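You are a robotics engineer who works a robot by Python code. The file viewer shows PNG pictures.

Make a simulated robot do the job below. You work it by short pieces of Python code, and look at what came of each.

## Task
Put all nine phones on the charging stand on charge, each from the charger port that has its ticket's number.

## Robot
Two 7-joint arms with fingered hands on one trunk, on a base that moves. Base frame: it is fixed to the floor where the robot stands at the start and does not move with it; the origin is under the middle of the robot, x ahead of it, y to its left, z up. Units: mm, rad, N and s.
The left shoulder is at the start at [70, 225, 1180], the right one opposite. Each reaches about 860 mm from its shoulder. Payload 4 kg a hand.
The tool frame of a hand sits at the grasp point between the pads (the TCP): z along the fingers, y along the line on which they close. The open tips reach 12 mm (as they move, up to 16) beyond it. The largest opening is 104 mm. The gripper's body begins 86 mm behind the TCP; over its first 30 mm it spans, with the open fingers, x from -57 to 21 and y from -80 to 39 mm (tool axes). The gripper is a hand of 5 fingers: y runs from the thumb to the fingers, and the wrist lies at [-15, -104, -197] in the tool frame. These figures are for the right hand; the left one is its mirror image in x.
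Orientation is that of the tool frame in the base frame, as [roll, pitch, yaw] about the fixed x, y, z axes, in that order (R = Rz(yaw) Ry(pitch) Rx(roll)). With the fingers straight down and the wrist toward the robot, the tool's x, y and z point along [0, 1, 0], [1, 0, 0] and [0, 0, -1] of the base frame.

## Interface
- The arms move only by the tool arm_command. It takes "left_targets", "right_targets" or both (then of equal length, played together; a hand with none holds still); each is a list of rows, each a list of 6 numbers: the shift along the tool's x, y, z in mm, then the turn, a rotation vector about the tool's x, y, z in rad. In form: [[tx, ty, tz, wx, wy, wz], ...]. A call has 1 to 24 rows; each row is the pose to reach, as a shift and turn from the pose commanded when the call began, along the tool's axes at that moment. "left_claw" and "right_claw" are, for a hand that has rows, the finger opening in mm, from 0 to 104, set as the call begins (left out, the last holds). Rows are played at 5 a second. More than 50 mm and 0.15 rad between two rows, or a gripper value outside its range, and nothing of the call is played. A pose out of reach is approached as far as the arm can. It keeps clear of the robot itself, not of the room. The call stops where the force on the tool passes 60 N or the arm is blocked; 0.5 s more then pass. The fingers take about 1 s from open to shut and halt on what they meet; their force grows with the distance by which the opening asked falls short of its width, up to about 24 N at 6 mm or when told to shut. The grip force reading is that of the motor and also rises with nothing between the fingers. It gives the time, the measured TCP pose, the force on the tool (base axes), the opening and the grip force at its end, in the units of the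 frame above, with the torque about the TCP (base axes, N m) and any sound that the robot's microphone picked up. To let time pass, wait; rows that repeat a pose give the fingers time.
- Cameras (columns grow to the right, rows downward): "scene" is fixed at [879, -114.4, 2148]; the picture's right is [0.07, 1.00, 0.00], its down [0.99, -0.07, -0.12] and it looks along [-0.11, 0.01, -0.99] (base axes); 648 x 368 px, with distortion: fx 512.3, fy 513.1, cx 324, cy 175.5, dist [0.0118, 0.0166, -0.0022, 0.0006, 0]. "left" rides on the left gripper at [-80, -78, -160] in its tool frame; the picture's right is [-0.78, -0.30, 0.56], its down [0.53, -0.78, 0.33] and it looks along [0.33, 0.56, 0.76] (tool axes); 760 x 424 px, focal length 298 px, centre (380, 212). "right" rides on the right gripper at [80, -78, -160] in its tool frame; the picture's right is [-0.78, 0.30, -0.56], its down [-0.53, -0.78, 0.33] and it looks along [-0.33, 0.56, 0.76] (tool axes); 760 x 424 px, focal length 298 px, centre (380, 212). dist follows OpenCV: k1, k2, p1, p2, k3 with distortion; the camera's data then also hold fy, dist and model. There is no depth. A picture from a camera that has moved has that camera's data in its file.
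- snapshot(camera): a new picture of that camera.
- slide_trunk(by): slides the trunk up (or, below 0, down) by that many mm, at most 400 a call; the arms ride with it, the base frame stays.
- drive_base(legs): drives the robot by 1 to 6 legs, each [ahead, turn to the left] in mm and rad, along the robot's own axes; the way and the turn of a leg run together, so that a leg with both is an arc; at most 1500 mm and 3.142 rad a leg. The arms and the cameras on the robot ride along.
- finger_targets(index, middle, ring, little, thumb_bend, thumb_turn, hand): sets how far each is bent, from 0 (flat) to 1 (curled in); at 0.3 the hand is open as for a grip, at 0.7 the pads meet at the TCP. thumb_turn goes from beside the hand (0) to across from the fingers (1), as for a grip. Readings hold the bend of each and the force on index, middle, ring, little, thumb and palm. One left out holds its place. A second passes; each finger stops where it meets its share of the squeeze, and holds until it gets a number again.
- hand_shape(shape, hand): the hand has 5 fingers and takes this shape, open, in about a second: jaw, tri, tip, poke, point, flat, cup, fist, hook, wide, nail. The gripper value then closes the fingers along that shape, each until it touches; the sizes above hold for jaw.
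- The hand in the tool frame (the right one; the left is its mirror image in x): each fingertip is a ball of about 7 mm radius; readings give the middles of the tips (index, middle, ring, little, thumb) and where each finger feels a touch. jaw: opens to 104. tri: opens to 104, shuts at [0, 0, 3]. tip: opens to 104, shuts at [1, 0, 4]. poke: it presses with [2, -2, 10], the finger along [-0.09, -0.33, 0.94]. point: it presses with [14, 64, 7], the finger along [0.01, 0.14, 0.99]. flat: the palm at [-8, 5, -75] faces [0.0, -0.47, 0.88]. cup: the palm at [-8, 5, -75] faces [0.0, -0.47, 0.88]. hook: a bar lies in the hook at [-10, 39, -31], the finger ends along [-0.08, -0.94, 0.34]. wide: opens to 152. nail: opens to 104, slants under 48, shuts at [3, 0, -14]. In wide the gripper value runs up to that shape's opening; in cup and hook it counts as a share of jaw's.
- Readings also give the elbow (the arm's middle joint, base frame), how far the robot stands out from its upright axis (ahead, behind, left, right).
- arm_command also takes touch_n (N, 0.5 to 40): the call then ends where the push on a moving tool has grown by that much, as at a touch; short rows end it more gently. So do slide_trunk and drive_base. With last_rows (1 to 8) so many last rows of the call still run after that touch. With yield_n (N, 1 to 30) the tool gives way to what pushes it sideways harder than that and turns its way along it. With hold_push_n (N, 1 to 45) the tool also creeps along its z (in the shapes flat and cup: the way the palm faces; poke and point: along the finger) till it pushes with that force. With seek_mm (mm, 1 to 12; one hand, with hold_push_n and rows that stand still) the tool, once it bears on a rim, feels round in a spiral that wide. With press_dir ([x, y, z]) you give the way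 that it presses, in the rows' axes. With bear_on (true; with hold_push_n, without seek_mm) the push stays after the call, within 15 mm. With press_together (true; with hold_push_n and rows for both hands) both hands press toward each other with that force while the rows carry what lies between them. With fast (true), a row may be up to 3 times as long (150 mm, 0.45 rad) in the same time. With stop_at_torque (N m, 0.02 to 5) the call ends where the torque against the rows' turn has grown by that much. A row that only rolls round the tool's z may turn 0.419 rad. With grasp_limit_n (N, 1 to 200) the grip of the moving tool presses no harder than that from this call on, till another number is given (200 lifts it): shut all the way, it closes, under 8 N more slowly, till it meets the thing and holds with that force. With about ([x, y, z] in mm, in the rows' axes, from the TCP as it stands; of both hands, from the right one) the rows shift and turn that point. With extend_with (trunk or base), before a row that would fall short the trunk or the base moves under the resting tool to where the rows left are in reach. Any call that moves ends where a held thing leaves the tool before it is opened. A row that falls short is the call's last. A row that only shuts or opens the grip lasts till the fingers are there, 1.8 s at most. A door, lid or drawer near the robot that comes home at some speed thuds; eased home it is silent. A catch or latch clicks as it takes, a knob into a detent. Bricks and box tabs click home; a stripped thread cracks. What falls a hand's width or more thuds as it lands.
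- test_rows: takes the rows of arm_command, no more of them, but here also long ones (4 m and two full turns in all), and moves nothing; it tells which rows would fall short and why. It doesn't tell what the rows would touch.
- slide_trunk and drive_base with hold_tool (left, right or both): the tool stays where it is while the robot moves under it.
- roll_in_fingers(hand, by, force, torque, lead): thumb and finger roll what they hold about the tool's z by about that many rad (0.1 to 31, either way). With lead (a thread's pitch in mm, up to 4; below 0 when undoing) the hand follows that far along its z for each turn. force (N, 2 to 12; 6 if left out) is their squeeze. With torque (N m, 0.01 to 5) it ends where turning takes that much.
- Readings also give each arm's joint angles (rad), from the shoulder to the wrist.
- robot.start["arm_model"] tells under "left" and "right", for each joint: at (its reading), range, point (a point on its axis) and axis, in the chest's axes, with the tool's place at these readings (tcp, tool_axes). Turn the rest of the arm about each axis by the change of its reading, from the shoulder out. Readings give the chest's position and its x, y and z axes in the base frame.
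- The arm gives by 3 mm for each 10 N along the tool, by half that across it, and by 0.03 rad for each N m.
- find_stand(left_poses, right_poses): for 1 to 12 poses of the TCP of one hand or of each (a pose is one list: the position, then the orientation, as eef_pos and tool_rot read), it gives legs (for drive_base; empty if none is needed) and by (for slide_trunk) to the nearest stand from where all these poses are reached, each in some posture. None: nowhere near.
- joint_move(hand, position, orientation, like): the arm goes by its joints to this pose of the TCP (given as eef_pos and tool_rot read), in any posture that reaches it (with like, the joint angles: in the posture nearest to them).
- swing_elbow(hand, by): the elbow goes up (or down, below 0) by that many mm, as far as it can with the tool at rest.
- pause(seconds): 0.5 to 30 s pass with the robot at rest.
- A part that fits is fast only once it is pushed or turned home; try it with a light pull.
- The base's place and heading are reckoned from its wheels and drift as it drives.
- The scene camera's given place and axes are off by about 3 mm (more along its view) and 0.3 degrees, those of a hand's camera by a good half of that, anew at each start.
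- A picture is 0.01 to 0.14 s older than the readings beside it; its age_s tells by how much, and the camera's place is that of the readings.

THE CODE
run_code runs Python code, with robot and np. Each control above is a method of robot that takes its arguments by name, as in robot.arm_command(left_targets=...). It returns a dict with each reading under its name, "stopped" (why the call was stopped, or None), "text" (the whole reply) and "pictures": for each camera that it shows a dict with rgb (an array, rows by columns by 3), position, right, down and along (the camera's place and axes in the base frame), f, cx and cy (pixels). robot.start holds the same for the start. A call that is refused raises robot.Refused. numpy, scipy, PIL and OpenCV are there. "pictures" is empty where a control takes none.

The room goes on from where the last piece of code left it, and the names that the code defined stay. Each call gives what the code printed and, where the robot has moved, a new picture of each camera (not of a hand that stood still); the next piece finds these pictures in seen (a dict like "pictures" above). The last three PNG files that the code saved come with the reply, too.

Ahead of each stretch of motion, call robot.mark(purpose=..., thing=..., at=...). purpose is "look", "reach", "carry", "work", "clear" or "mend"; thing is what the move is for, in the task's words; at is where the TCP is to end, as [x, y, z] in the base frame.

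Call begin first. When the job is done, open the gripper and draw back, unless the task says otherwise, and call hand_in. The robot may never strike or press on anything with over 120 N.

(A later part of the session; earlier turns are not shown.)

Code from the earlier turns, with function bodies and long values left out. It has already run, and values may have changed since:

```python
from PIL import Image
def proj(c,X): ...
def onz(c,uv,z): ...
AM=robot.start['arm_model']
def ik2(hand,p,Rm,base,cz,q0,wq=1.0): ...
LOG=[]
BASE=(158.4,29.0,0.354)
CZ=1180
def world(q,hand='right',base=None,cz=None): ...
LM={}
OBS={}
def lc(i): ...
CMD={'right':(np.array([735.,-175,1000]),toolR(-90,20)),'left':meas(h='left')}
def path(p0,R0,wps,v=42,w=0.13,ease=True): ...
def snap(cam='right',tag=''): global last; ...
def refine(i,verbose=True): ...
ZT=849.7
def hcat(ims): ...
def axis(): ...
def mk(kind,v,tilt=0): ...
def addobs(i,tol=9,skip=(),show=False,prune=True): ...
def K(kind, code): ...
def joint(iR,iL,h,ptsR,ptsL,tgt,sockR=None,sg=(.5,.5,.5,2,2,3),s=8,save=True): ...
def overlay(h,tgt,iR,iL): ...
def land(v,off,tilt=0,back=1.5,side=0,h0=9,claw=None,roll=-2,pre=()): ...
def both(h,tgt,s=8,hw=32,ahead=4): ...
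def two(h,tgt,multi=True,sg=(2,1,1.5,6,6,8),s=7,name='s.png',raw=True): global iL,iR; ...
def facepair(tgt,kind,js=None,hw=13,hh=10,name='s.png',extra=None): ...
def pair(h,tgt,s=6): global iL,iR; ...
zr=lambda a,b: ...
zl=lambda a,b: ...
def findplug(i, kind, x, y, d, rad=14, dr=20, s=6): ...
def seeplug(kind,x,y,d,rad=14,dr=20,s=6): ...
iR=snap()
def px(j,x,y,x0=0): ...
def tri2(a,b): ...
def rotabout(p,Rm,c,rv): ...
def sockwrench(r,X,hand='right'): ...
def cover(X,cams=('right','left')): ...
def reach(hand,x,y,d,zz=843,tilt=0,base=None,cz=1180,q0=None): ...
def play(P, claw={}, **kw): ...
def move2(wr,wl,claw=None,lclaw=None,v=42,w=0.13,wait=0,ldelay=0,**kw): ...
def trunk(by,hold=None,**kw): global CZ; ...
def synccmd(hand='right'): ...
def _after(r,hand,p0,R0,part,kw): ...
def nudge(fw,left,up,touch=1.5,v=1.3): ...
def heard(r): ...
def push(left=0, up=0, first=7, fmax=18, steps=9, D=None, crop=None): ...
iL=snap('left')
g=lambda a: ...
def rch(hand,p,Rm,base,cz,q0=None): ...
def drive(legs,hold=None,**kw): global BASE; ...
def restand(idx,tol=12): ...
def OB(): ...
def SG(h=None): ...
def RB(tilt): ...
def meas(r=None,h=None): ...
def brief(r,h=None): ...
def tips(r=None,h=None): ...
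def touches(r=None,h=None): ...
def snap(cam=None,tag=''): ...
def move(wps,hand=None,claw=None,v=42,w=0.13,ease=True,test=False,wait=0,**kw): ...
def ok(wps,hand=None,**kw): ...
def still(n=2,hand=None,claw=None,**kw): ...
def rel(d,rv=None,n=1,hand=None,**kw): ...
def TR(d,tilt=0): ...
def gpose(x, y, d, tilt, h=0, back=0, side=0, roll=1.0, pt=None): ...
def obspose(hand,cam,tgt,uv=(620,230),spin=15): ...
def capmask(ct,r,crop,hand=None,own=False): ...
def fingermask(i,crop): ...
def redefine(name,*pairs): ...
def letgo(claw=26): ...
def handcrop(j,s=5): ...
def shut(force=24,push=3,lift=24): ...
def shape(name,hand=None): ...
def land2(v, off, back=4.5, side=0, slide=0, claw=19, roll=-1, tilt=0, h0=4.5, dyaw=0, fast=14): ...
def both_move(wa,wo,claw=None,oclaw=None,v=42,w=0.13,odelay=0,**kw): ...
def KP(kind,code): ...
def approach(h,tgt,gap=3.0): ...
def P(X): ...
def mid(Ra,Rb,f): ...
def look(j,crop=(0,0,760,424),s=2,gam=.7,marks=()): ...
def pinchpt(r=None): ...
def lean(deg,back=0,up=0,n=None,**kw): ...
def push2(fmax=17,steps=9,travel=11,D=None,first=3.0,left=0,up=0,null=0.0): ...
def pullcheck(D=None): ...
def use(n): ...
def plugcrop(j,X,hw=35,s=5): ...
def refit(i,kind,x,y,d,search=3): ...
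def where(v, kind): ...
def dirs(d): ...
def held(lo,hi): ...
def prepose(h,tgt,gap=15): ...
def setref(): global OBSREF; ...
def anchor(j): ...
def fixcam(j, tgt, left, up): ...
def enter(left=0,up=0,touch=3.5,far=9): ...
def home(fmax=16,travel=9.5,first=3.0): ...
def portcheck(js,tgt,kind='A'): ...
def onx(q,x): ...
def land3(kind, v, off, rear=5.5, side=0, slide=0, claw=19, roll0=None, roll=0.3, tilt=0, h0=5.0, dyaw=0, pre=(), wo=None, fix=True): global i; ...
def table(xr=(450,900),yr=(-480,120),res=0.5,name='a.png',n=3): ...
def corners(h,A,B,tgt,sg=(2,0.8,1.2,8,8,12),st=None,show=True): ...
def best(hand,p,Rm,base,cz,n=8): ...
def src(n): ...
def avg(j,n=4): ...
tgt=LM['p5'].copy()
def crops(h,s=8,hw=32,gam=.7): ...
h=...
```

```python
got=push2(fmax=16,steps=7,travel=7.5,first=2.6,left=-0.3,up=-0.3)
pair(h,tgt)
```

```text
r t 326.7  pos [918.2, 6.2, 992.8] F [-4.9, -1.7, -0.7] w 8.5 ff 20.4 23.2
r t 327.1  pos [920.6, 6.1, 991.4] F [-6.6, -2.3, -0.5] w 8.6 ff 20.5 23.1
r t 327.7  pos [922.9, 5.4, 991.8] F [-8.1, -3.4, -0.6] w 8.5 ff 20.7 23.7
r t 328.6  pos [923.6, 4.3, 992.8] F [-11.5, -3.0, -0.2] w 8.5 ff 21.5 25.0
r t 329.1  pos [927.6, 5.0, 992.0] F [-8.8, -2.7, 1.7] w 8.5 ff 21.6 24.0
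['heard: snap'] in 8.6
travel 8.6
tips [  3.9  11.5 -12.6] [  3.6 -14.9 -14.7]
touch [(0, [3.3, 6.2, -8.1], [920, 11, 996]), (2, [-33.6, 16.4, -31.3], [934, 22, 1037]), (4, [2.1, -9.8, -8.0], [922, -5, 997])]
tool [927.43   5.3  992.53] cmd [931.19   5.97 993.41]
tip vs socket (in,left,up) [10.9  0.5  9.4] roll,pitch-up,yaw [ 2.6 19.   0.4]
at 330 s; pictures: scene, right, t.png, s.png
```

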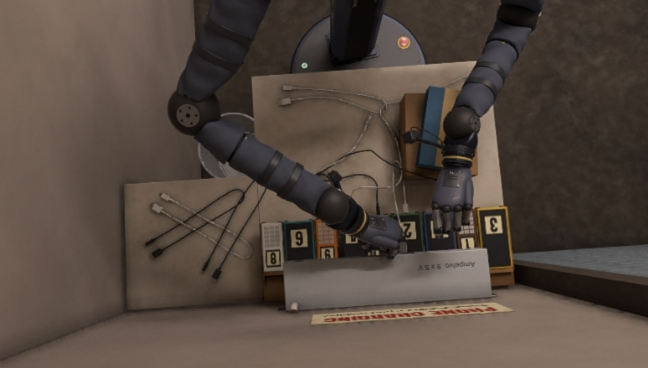

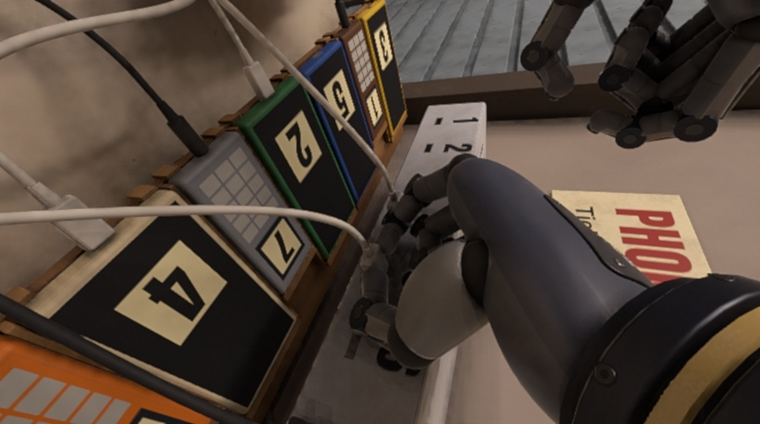

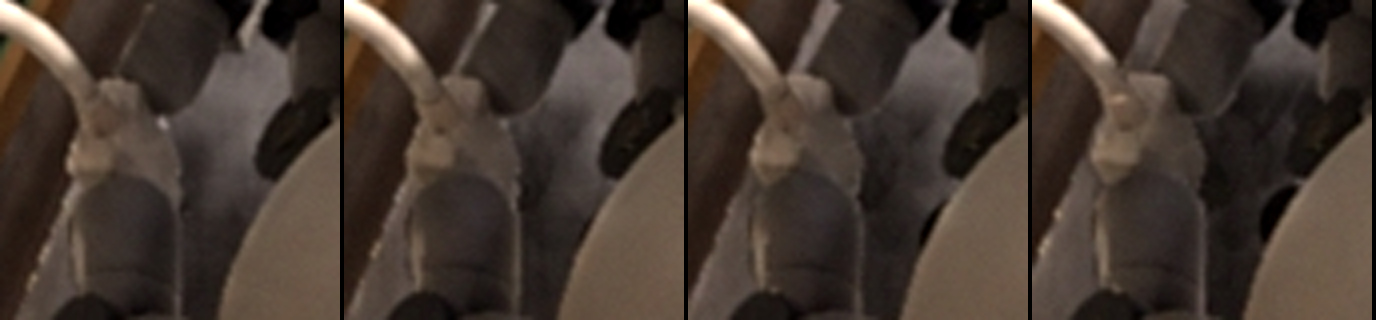

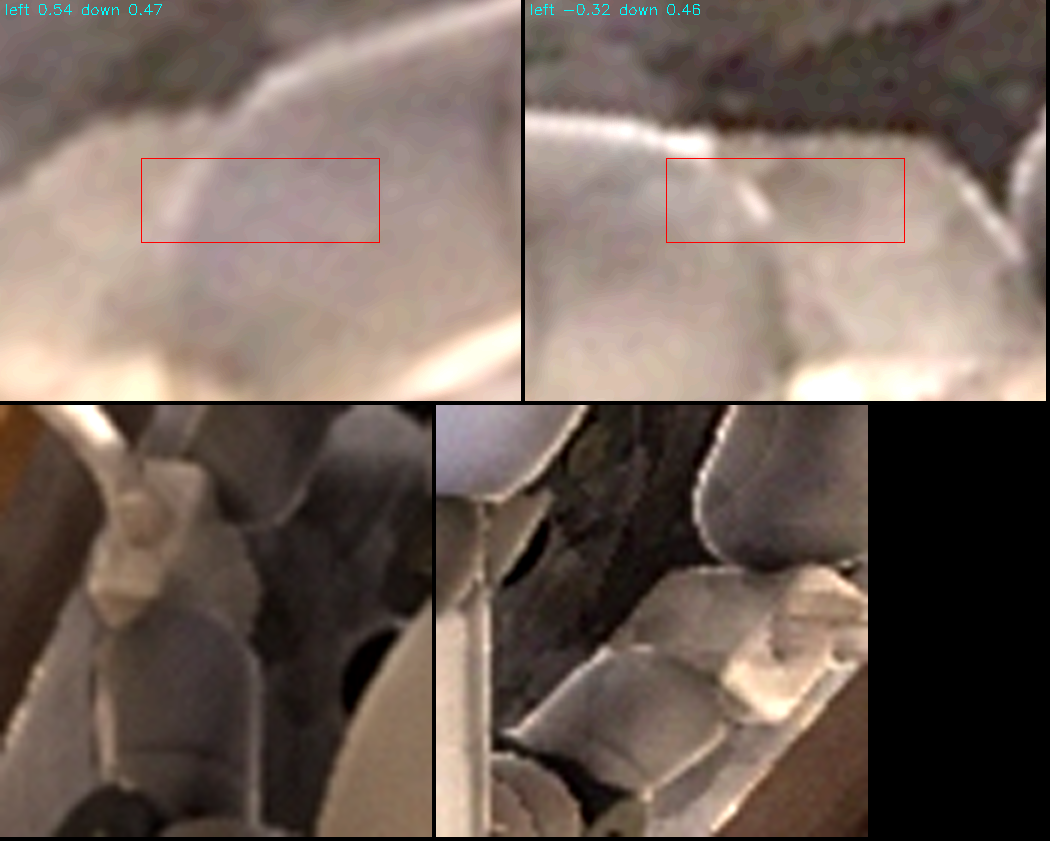

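```python
r=pullcheck(); r=letgo(18); use('p5'); touches()
table(xr=(500,920),yr=(-400,200))
j=snap(); Image.fromarray(look(j)).save('s.png')
```

```text
r t 330.6  pos [925.5, 4.5, 991.7] F [2.2, -1.6, 0.0] w 8.3 ff 17.5 19.1
pull 2.2 []
r t 331.7  pos [925.6, 4.8, 991.1] F [-0.3, -1.4, 0.1] w 16.4 ff 1.7 0.0
touch [(0, [4.3, 38.6, -13.9], [911, 43, 999])]
at 332 s; pictures: scene, right, a.png, s.png
```

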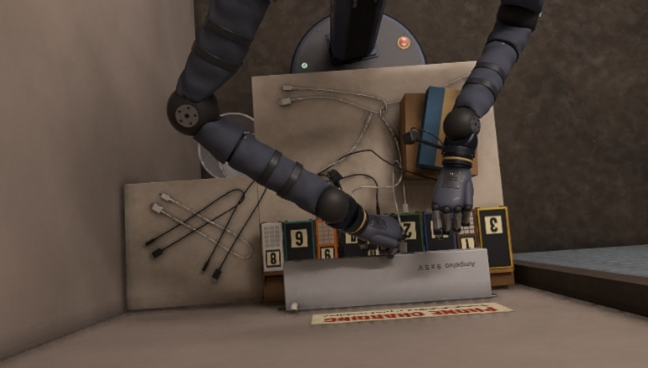

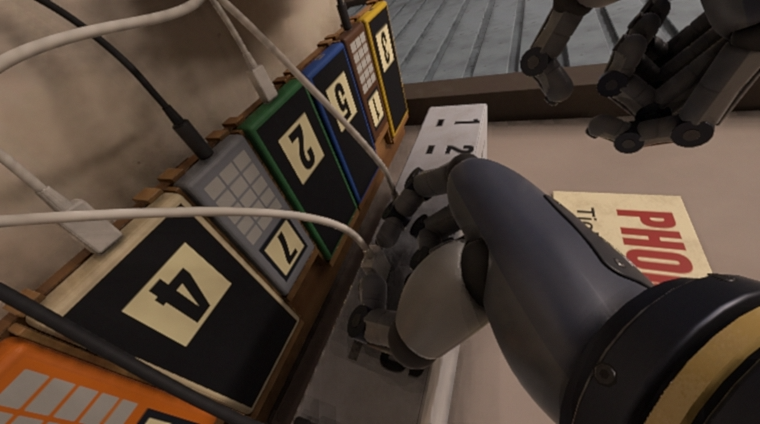

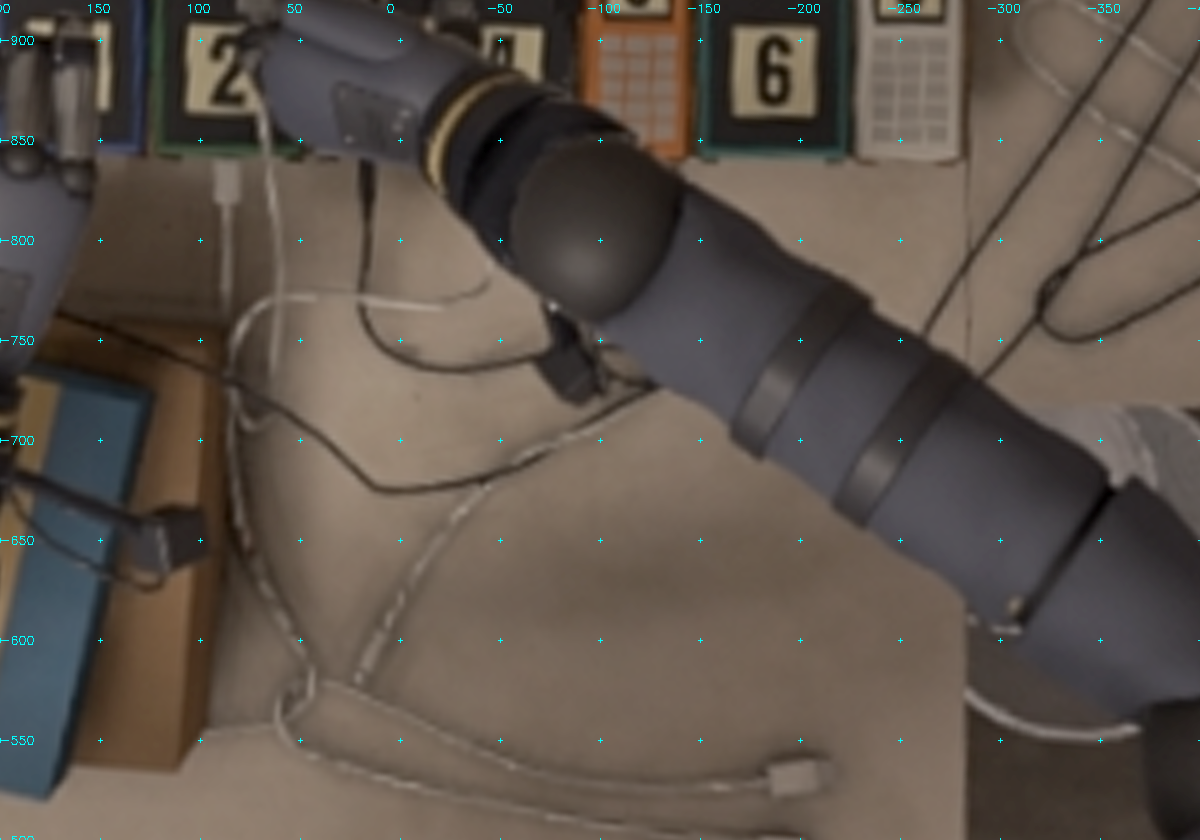

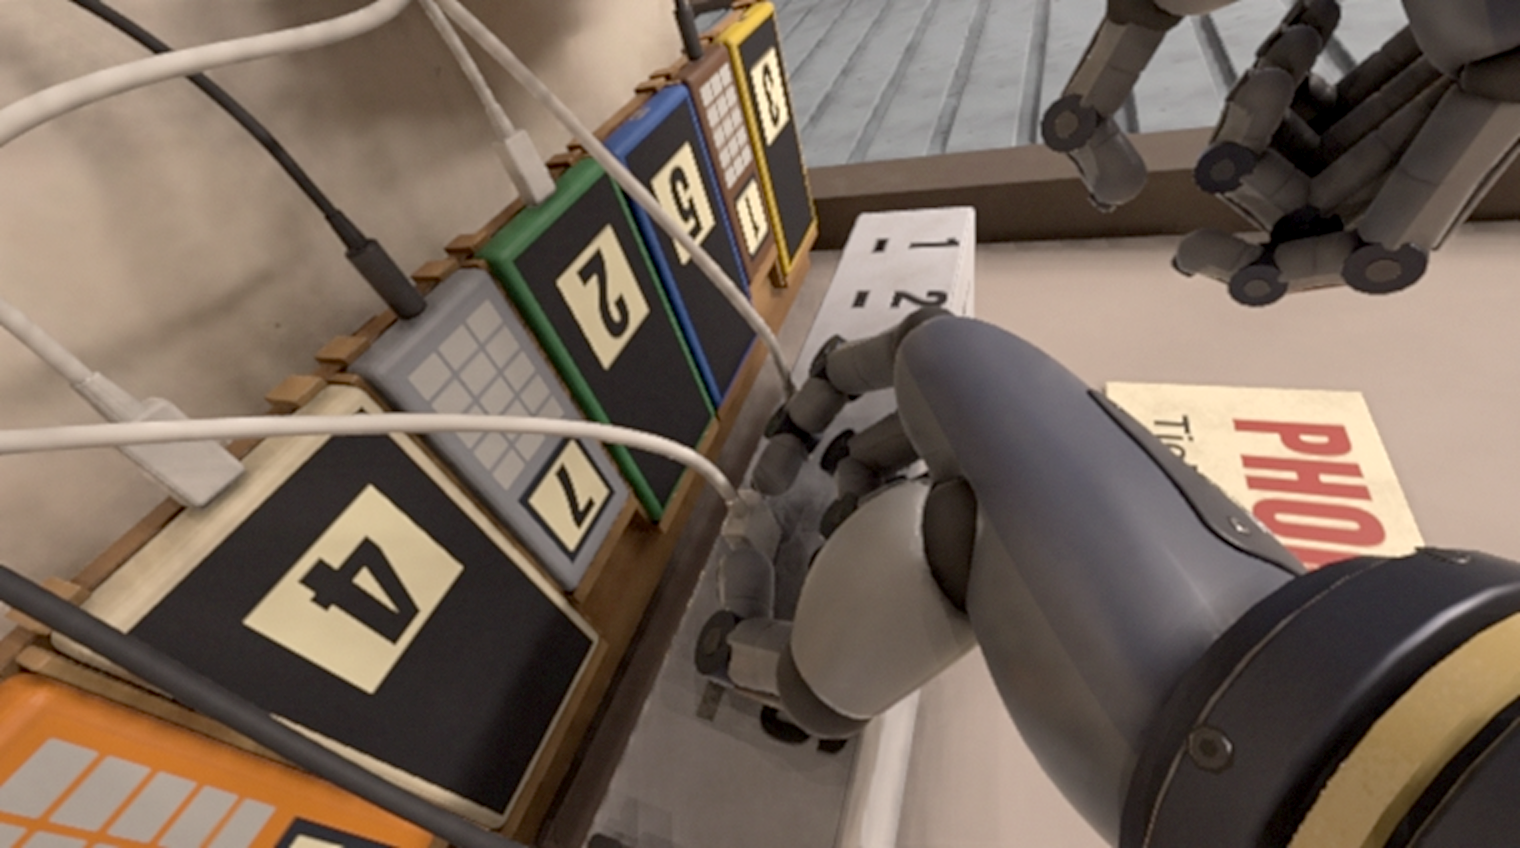

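```python
THING='USB-A plug of the cable for phone 1'; tgt=LM['p1'].copy(); DEST=[901,188,988]
robot.mark(purpose='reach',thing=THING,at=[775,-190,845])
p0,R0=CMD['right']
w=[(p0+[-5,-2,14],R0),(p0+[-25,-8,45],R0),(np.array([830,-110,1030.]),TR(-25,32)),(np.array([768,-180,935.]),TR(-48,28))]
po,Ro=obspose('left',(705,tgt[1]+66,1100),tgt+[-16,0,0])
for tilt in (30,34):
    hh=mk('A',np.array([-1,-.5,-5,0,0,0.]),tilt); pp,Rp=prepose(hh,tgt,0); print(pp,rch('right',pp,Rp,BASE,CZ),rch('right',*gpose(775,-190,-50,tilt),BASE,CZ))
if ok(w) and ok([(po,Ro)],'left'):
    r=both_move(w,[(po,Ro)],claw=None,odelay=2)
    i=snap(); addobs(i); refine(i); Image.fromarray(look(i)).save('s.png'); table(xr=(500,920),yr=(-400,200))
```

```text
[916.2  188.58 989.62] e0 j4=1.3 m0.67(j2) ely-185 e0 j4=1.8 m0.70(j4) ely-411
[916.53 188.57 989.75] e0 j4=1.3 m0.68(j2) ely-188 e0 j4=1.8 m0.69(j4) ely-405
r t 334.2  pos [766.6, -178.9, 933.2] F [-0.4, 0.3, 0.1] w 18.6 ff 0.0 0.0
l t 334.2  pos [897.7, 301.4, 1098.3] F [0.7, 0.2, -0.3] w 18.8 ff 0.0 0.0
pic 317 ['p6', 's9'] shift [0.8 1.6 1.4] rot [ 0.2  1.1 -0.7] rms 0.21
at 334 s; pictures: scene, right, left, s.png, a.png
```

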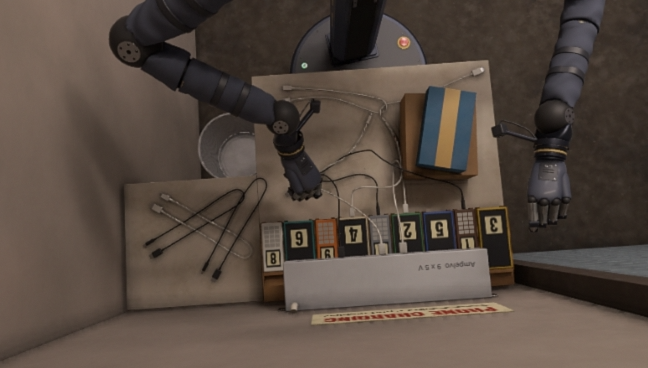

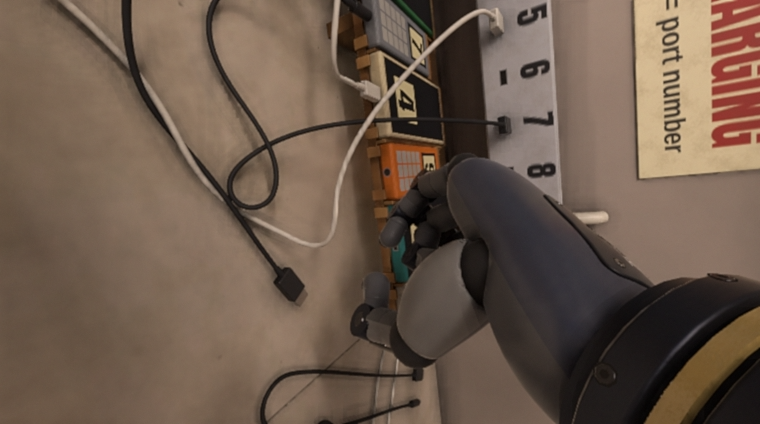

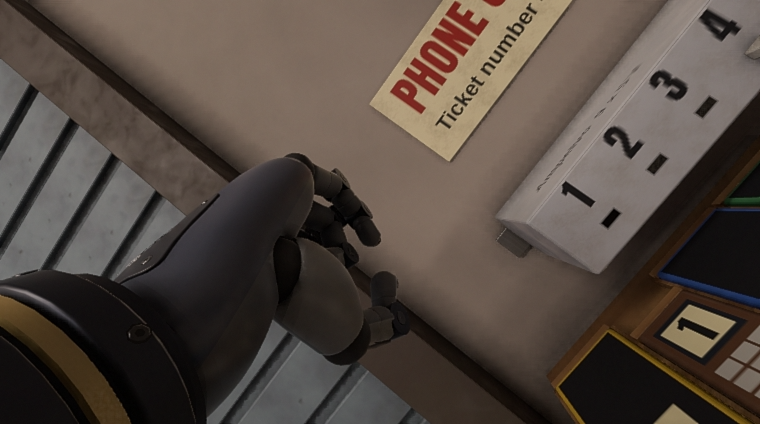

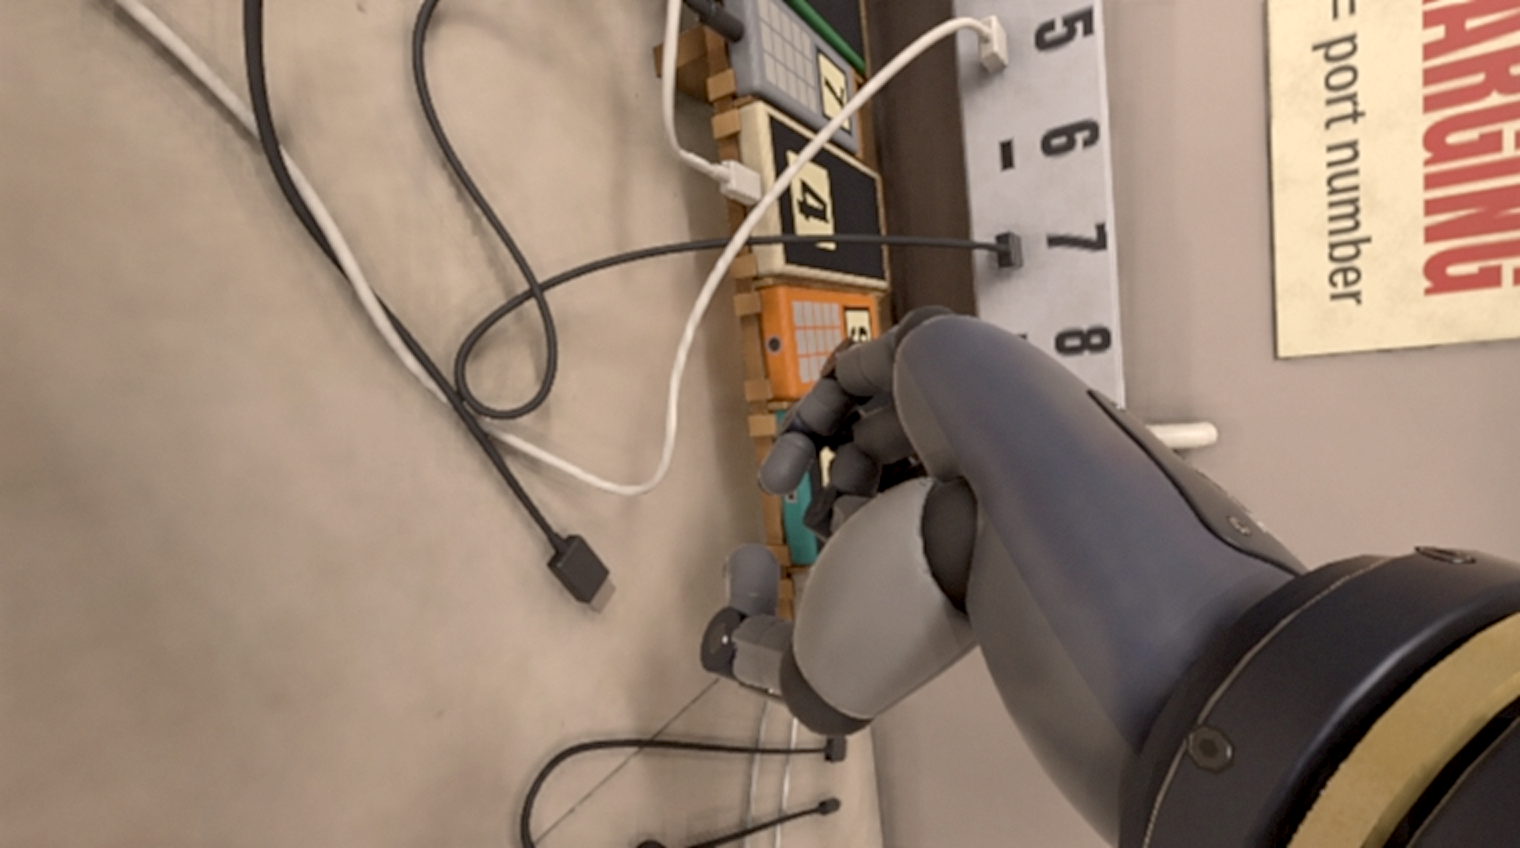

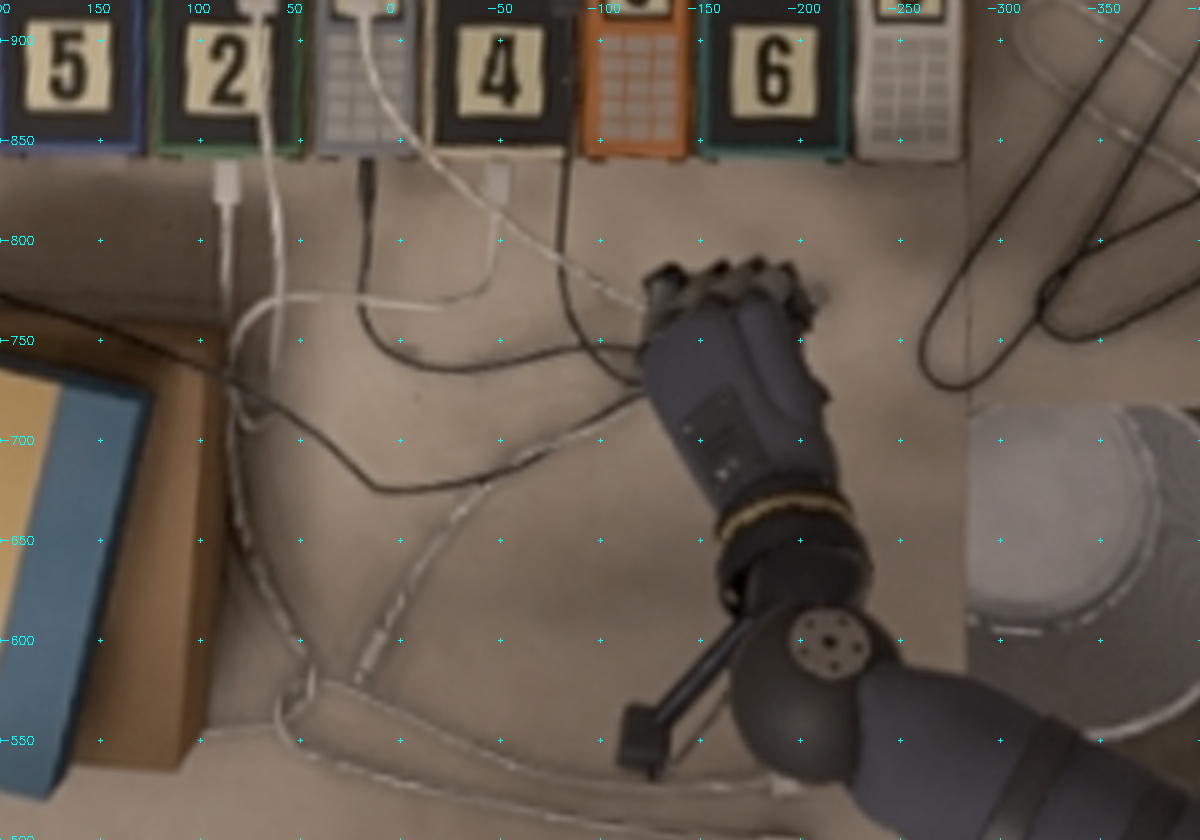

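```python
avg(i,4); WHITE=False
c=lc(i); a=onz(c,(565/2,550/2),ZT+7); b=onz(c,(598/2,588/2),ZT+7); m=(a+b)/2
v,off,im=refit(i,'A',m[0],m[1],np.degrees(np.arctan2(*(b-a)[[1,0]])),search=4)
Image.fromarray(hcat([look(i,(110,40,290,240),5,gam=.6),im])).save('s.png')
setref(); print(onz(c,(630/2,490/2),ZT+2))
```

```text
diff 6.97
plug [ 763.59 -194.85  -59.11] off [-1.96  2.27 -2.65]
pic 324 ['p1', 'p2', 'p3', 't1'] shift [2.1 1.8 0.3] rot [ 0.2 -0.4  0.8] rms 0.33
[ 799.1  -173.17  851.7 ]
at 334 s; pictures: s.png
```

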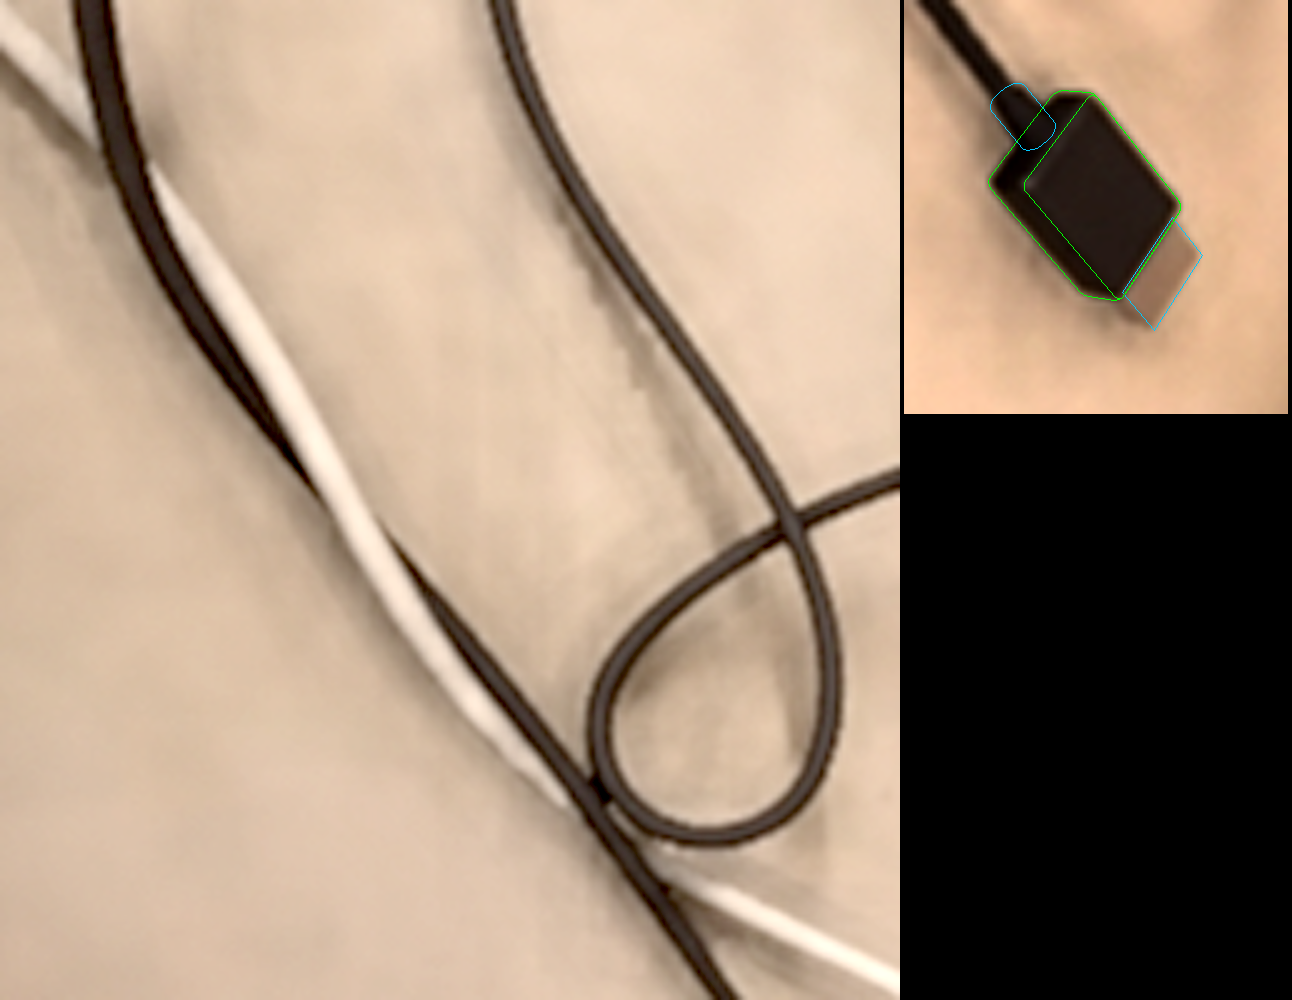

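```python
table(xr=(520,680),yr=(-80,100),res=0.2,n=8)
jl=snap('left'); print(proj(lc(jl),np.array([590,10,853.])),proj(lc(i),np.array([590,10,853.])))
for d in (150,160,170):
    print(d,rch('right',*gpose(590,10,d,0),BASE,CZ,np.array([1.01,0.97,-1.52,2.0,1.77,-1.56,-2.35])))
```

```text
[-194.34  297.63] [-527.3  -374.52]
150 e0 j4=1.6 m0.36(j6) ely-160
160 e0 j4=1.6 m0.35(j6) ely-148
170 e0 j4=1.6 m0.30(j6) ely-144
at 334 s; pictures: a.png
```

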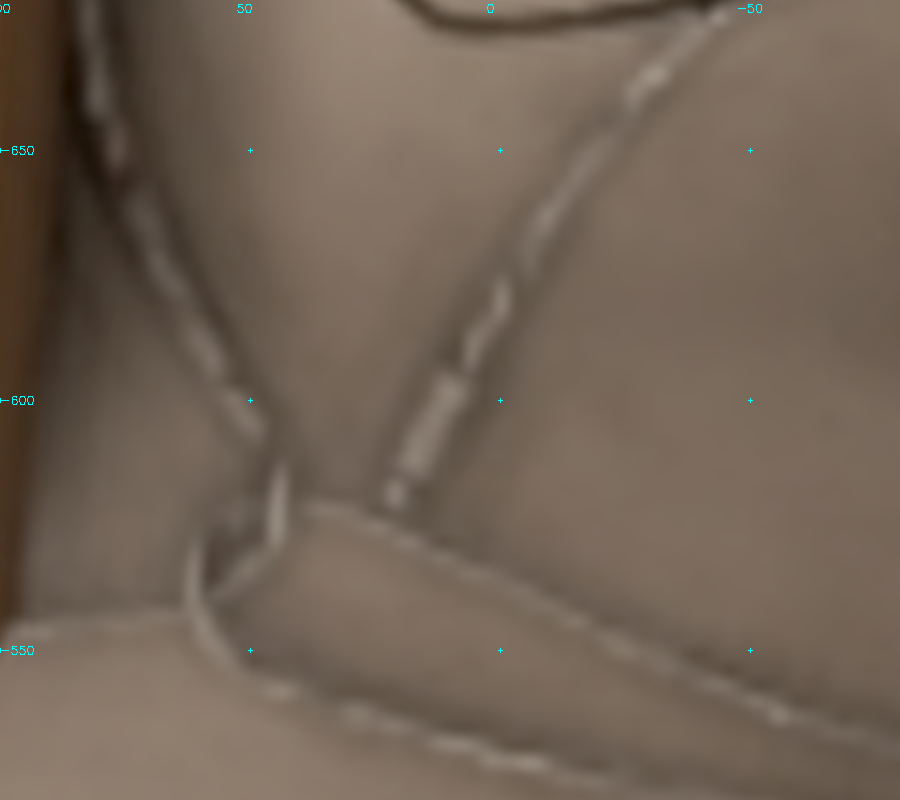

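```python
THING='USB-C plug for phone 5'; tgt=LM['s5'].copy(); DEST=[805,152,900]
robot.mark(purpose='reach',thing=THING,at=[600,15,843])
pg,Rg=gpose(594,13,154,0,back=5,roll=.3)
w=[(np.array([730,-140,965.]),TR(0,18)),(np.array([650,-55,965.]),TR(85,6)),(pg+[0,-4,55],Rg)]
po,Ro=obspose('left',(640,226,1085),tgt+[-14,0,0]); print(po,pg)
if ok(w) and ok([(po,Ro)],'left'):
    r=both_move(w,[(po,Ro)],claw=22)
    i=snap(); addobs(i); refine(i); avg(i,4); Image.fromarray(look(i)).save('s.png')
    Image.fromarray(plugcrop(i,np.array([594,13,855.]),hw=40,s=10)).save('t.png')
```

```text
[ 825.95  259.99 1036.52] [594.89  11.64 843.3 ]
right hand would fall short: row 22, 23, 24 (row 22: the arm would meet the robot's body; short by 5.0 mm and 1.274 rad; another posture of the arm reaches the last pose; with extend_with the robot looks for a place from which the rows are in reach)
at 334 s; pictures: scene
```

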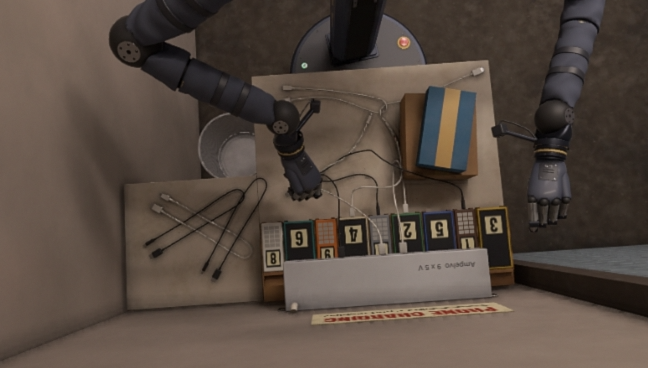

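```python
print(move(w,test=True)[:900])
print(last['right_joint angles'],last['right_elbow'],last['chest position'],last['trunk travel left (down, up)'])
q=np.array(last['right_joint angles'])
for p_,R_ in path(*CMD['right'],w+[(pg,Rg)])[::3]:
    q,e,pts=ik2('right',p_,R_,BASE,CZ,q); print(p_.round(),q.round(2),round(e,1),pts[3].round(),pts[5].round())
print(AM['right']['range'])
```

```text
right hand would fall short: row 22, 23, 24 (row 22: the arm would meet the robot's body; short by 5.0 mm and 1.274 rad; another posture of the arm reaches the last pose; with extend_with the robot looks for a place from which the rows are in reach)
right fingertips at the last pose, as now bent (base frame): [[591.0, -9.0, 910.0], [590.0, 14.0, 943.0], [576.0, 25.0, 952.0], [566.0, 31.0, 958.0], [606.0, 21.0, 911.0]]
[0.347, 1.161, -1.093, 2.115, 0.007, -0.894, 0.646] [496.3, -444.2, 1230.6] [289.0, 49.1, 1363.7] [-860.0, 80.0]
[ 765. -177.  938.] [ 0.2   1.15 -0.9   2.12  0.1  -0.84  0.47] 0.0 [ 480. -446. 1222.] [ 638. -198. 1121.]
[ 748. -159.  956.] [ 0.25  1.27 -0.89  2.13  0.6  -0.56 -0.09] 0.0 [ 480. -461. 1259.] [ 653. -229. 1146.]
[ 731. -141.  965.] [ 0.28  1.27 -0.83  2.05  1.37 -0.6  -0.98] 0.0 [ 485. -461. 1261.] [ 682. -244. 1157.]
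[ 711. -120.  965.] [ 0.36  1.16 -0.81  1.99  1.58 -0.92 -1.4 ] 0.0 [ 502. -443. 1233.] [ 712. -225. 1162.]
[690. -97. 965.] [ 0.59  1.06 -1.01  1.93  1.66 -1.17 -1.64] 0.0 [ 541. -420. 1224.] [ 737. -186. 1165.]
[668. -75. 965.] [ 0.82  0.94 -1.26  1.87  1.71 -1.36 -1.82] 0.0 [ 589. -387. 1225.] [ 752. -130. 1165.]
[648. -53. 965.] [ 1.01  0.78 -1.49  1.82  1.75 -1.5  -1.98] 0.0 [ 635. -343. 1233.] [ 752.  -64. 1163.]
[626. -31. 957.] [ 1.14  0.61 -1.7   1.83  1.71 -1.57 -2.12] 0.0 [ 671. -290. 1243.] [ 722.    4. 1156.]
[605.  -9. 936.] [ 1.19  0.4  -1.87  1.8   1.63 -1.61 -2.26] 0.0 [ 693. -226. 1243.] [ 676.   65. 1135.]
[595.   7. 900.] [ 1.17  0.21 -2.01  1.73  1.5  -1.65 -2.45] 0.0 [ 694. -166. 1230.] [ 629.  108. 1097.]
[[-1.15192, 2.96706], [-0.40143, 2.56563], [-2.56563, 2.56563], [0.03491, 2.51327], [-2.86234, 2.86234], [-2.00713, 2.00713], [-3.00197, 3.00197]]
at 334 s; pictures: scene
```

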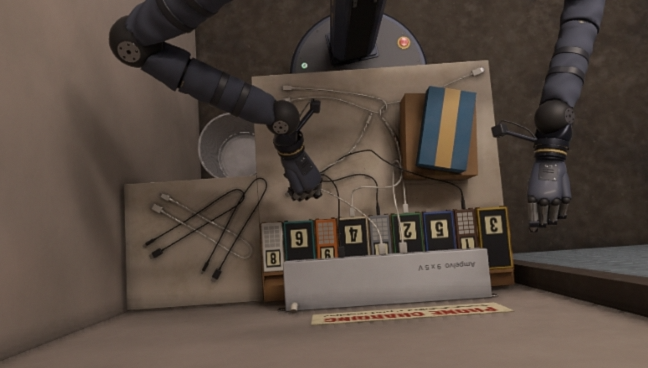

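```python
for d in (110,130,140,154):
    pg_,Rg_=gpose(594,13,d,0,back=5,roll=.3)
    t=move(w[:2]+[(pg_+[0,-4,55],Rg_),(pg_,Rg_)],test=True); print(d,t.split('\n')[0][:170])
for mids in ([(np.array([760,-100,985.]),TR(10,15)),(np.array([680,-40,985.]),TR(90,8))],
             [(np.array([700,-150,960.]),TR(20,15)),(np.array([610,-100,950.]),TR(110,8)),(np.array([590,-40,930.]),TR(150,0))],
             [(np.array([780,-80,1000.]),TR(0,10)),(np.array([700,20,1000.]),TR(70,0))]):
    t=move(mids+[(pg+[0,-4,55],Rg),(pg,Rg)],test=True); print(t.split('\n')[0][:170])
```

```text
110 every row is in reach
130 every row is in reach
140 right hand would fall short: row 22, 23, 24 (row 22: the arm would meet the robot's body; short by 8.0 mm and 1.396 rad; another posture of the arm reaches the last pose;
154 right hand would fall short: row 21, 22, 23, 24 (row 21: the arm would meet the robot's body; short by 3.0 mm and 1.449 rad; another posture of the arm reaches the last p
right hand would fall short: row 21, 22, 23, 24 (row 21: the arm would meet the robot's body; short by 4.0 mm and 1.484 rad; another posture of the arm reaches the last p
right hand would fall short: row 20, 21, 22, 23, 24 (row 20: the arm would meet the robot's body; short by 5.0 mm and 1.204 rad; another posture of the arm reaches the la
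right hand would fall short: row 21, 22, 23, 24 (row 21: the arm would meet the robot's body; short by 4.0 mm and 1.536 rad; another posture of the arm reaches the last p
at 334 s; pictures: scene
```

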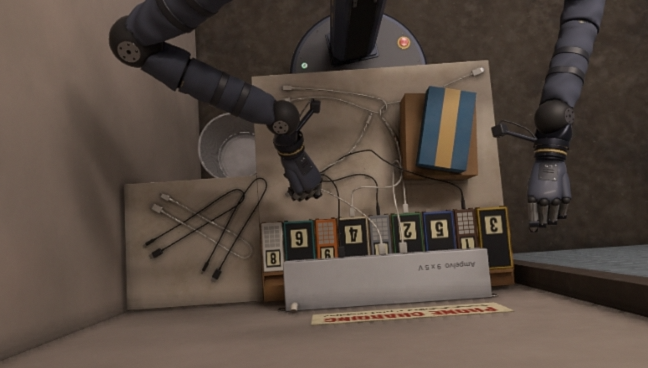

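```python
for tl in (6,10,14,18,22):
  for d in (146,154):
    pg_,Rg_=gpose(598,20,d,tl,back=3,roll=.3)
    t=move([w[0],(w[1][0],TR(85,tl)),(pg_+[0,-8,55],Rg_),(pg_,Rg_)],test=True); print(tl,d,t.split('\n')[0][:150])
```

```text
6 146 right hand would fall short: row 22, 23, 24 (row 22: the arm would meet the robot's body; short by 7.0 mm and 1.361 rad; another posture of the arm re
6 154 right hand would fall short: row 21, 22, 23, 24 (row 21: the arm would meet the robot's body; short by 3.0 mm and 1.518 rad; another posture of the ar
10 146 right hand would fall short: row 22, 23, 24 (row 22: the arm would meet the robot's body; short by 7.0 mm and 1.414 rad; another posture of the arm re
10 154 right hand would fall short: row 21, 22, 23, 24 (row 21: the arm would meet the robot's body; short by 3.0 mm and 1.571 rad; another posture of the ar
14 146 right hand would fall short: row 22, 23, 24 (row 22: the arm would meet the robot's body; short by 8.0 mm and 1.466 rad; another posture of the arm re
14 154 right hand would fall short: row 21, 22, 23, 24 (row 21: the arm would meet the robot's body; short by 3.0 mm and 1.606 rad; another posture of the ar
18 146 right hand would fall short: row 22, 23, 24 (row 22: the arm would meet the robot's body; short by 8.0 mm and 1.518 rad; another posture of the arm re
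18 154 right hand would fall short: row 21, 22, 23, 24 (row 21: the arm would meet the robot's body; short by 4.0 mm and 1.658 rad; another posture of the ar
22 146 right hand would fall short: row 22, 23, 24 (row 22: the arm would meet the robot's body; short by 8.0 mm and 1.571 rad; another posture of the arm re
22 154 right hand would fall short: row 21, 22, 23, 24 (row 21: the arm would meet the robot's body; short by 4.0 mm and 1.693 rad; another posture of the ar
at 334 s; pictures: scene
```

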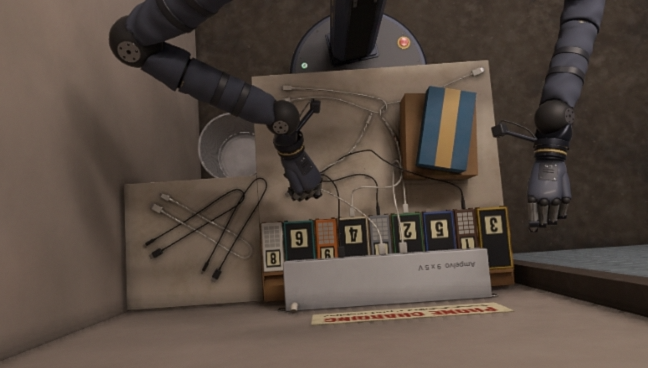

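```python
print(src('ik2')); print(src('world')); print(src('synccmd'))
pg,Rg=gpose(594,13,154,0,back=5,roll=.3); ph=pg+[0,-4,70]
qa=np.array(last['right_joint angles'])
for q0 in ([1.17,0.21,-2.01,1.73,1.5,-1.65,-2.45],[1.4,0.4,-2.3,1.8,1.6,-1.8,-2.4]):
    qb,e,pts=ik2('right',ph,Rg,BASE,CZ,np.array(q0)); print(qb.round(2),e,pts[3].round())
    for f_ in np.linspace(0,1,9):
        o=world(qa+(qb-qa)*f_,'right',BASE,CZ); print('  ',[np.round(x).tolist() if np.ndim(x)==1 else np.shape(x) for x in o])
```

```text
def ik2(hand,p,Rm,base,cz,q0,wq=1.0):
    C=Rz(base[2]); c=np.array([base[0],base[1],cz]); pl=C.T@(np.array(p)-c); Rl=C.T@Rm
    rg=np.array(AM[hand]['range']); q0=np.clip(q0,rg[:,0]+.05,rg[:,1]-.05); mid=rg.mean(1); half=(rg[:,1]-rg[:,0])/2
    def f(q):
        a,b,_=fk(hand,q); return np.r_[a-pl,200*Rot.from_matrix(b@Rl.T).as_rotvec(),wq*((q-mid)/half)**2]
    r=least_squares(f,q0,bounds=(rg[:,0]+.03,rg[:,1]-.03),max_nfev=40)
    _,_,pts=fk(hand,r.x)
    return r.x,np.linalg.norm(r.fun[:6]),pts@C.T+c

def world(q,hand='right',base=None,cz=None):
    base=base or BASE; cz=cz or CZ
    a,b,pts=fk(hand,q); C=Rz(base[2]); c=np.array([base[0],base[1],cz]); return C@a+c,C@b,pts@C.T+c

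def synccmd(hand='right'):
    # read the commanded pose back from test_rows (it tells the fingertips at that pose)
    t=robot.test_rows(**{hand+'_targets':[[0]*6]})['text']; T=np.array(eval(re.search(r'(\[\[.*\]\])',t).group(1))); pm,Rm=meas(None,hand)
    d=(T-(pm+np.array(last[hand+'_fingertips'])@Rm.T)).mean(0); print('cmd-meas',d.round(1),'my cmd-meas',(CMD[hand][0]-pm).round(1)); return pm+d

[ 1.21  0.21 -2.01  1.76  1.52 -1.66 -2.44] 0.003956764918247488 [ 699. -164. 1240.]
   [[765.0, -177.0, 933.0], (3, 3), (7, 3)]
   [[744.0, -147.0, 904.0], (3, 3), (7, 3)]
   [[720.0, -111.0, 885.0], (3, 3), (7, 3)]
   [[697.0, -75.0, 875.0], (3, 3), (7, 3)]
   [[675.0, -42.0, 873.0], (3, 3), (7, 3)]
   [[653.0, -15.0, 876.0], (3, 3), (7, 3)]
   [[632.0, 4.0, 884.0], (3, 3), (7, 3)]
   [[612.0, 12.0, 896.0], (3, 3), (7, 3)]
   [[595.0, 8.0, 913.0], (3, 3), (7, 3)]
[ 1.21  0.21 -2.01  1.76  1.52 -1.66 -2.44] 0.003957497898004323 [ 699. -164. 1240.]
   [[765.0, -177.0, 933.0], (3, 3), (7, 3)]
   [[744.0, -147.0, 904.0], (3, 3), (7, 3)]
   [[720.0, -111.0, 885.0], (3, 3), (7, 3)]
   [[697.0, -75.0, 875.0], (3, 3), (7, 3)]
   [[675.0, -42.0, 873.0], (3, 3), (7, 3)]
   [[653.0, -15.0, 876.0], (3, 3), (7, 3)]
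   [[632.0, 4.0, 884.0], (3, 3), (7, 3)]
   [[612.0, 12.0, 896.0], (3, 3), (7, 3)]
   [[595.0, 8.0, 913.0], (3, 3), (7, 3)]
at 334 s; pictures: none, as the robot has not moved
```

```python
w=[(np.array([730,-140,965.]),TR(0,18)),(np.array([655,-60,965.]),TR(75,6)),(np.array([606,-8,935.]),TR(122,0))]
if ok(w) and ok([(po,Ro)],'left'):
    r=both_move(w,[(po,Ro)],claw=22)
    print(last['right_joint angles'],last['right_elbow'],last['left_elbow'])
    i=snap(); addobs(i); refine(i); avg(i,4)
    Image.fromarray(plugcrop(i,np.array([594,13,855.]),hw=40,s=10)).save('t.png')
    print(move([(pg+[0,0,30],Rg),(pg,Rg)],test=True)[:200])
```

```text
r t 340.1  pos [606.6, -9.1, 933.4] F [-0.2, 0.4, -0.1] w 21.9 ff 0.0 0.0
l t 340.1  pos [828.3, 265.0, 1035.1] F [0.0, 0.4, -0.6] w 18.8 ff 0.1 0.0
[1.098, 0.429, -1.754, 1.773, 1.609, -1.653, -2.145] [680.9, -235.5, 1221.3] [388.8, 513.1, 1137.2]
diff 1.43
every row is in reach
right fingertips at the last pose, as now bent (base frame): [[589.0, -7.0, 855.0], [590.0, 19.0, 888.0], [576.0, 29.0, 897.0], [566.0, 35.0, 903.0], [606.0, 27.0, 856.0]]
at 340 s; pictures: scene, right, left, t.png
```

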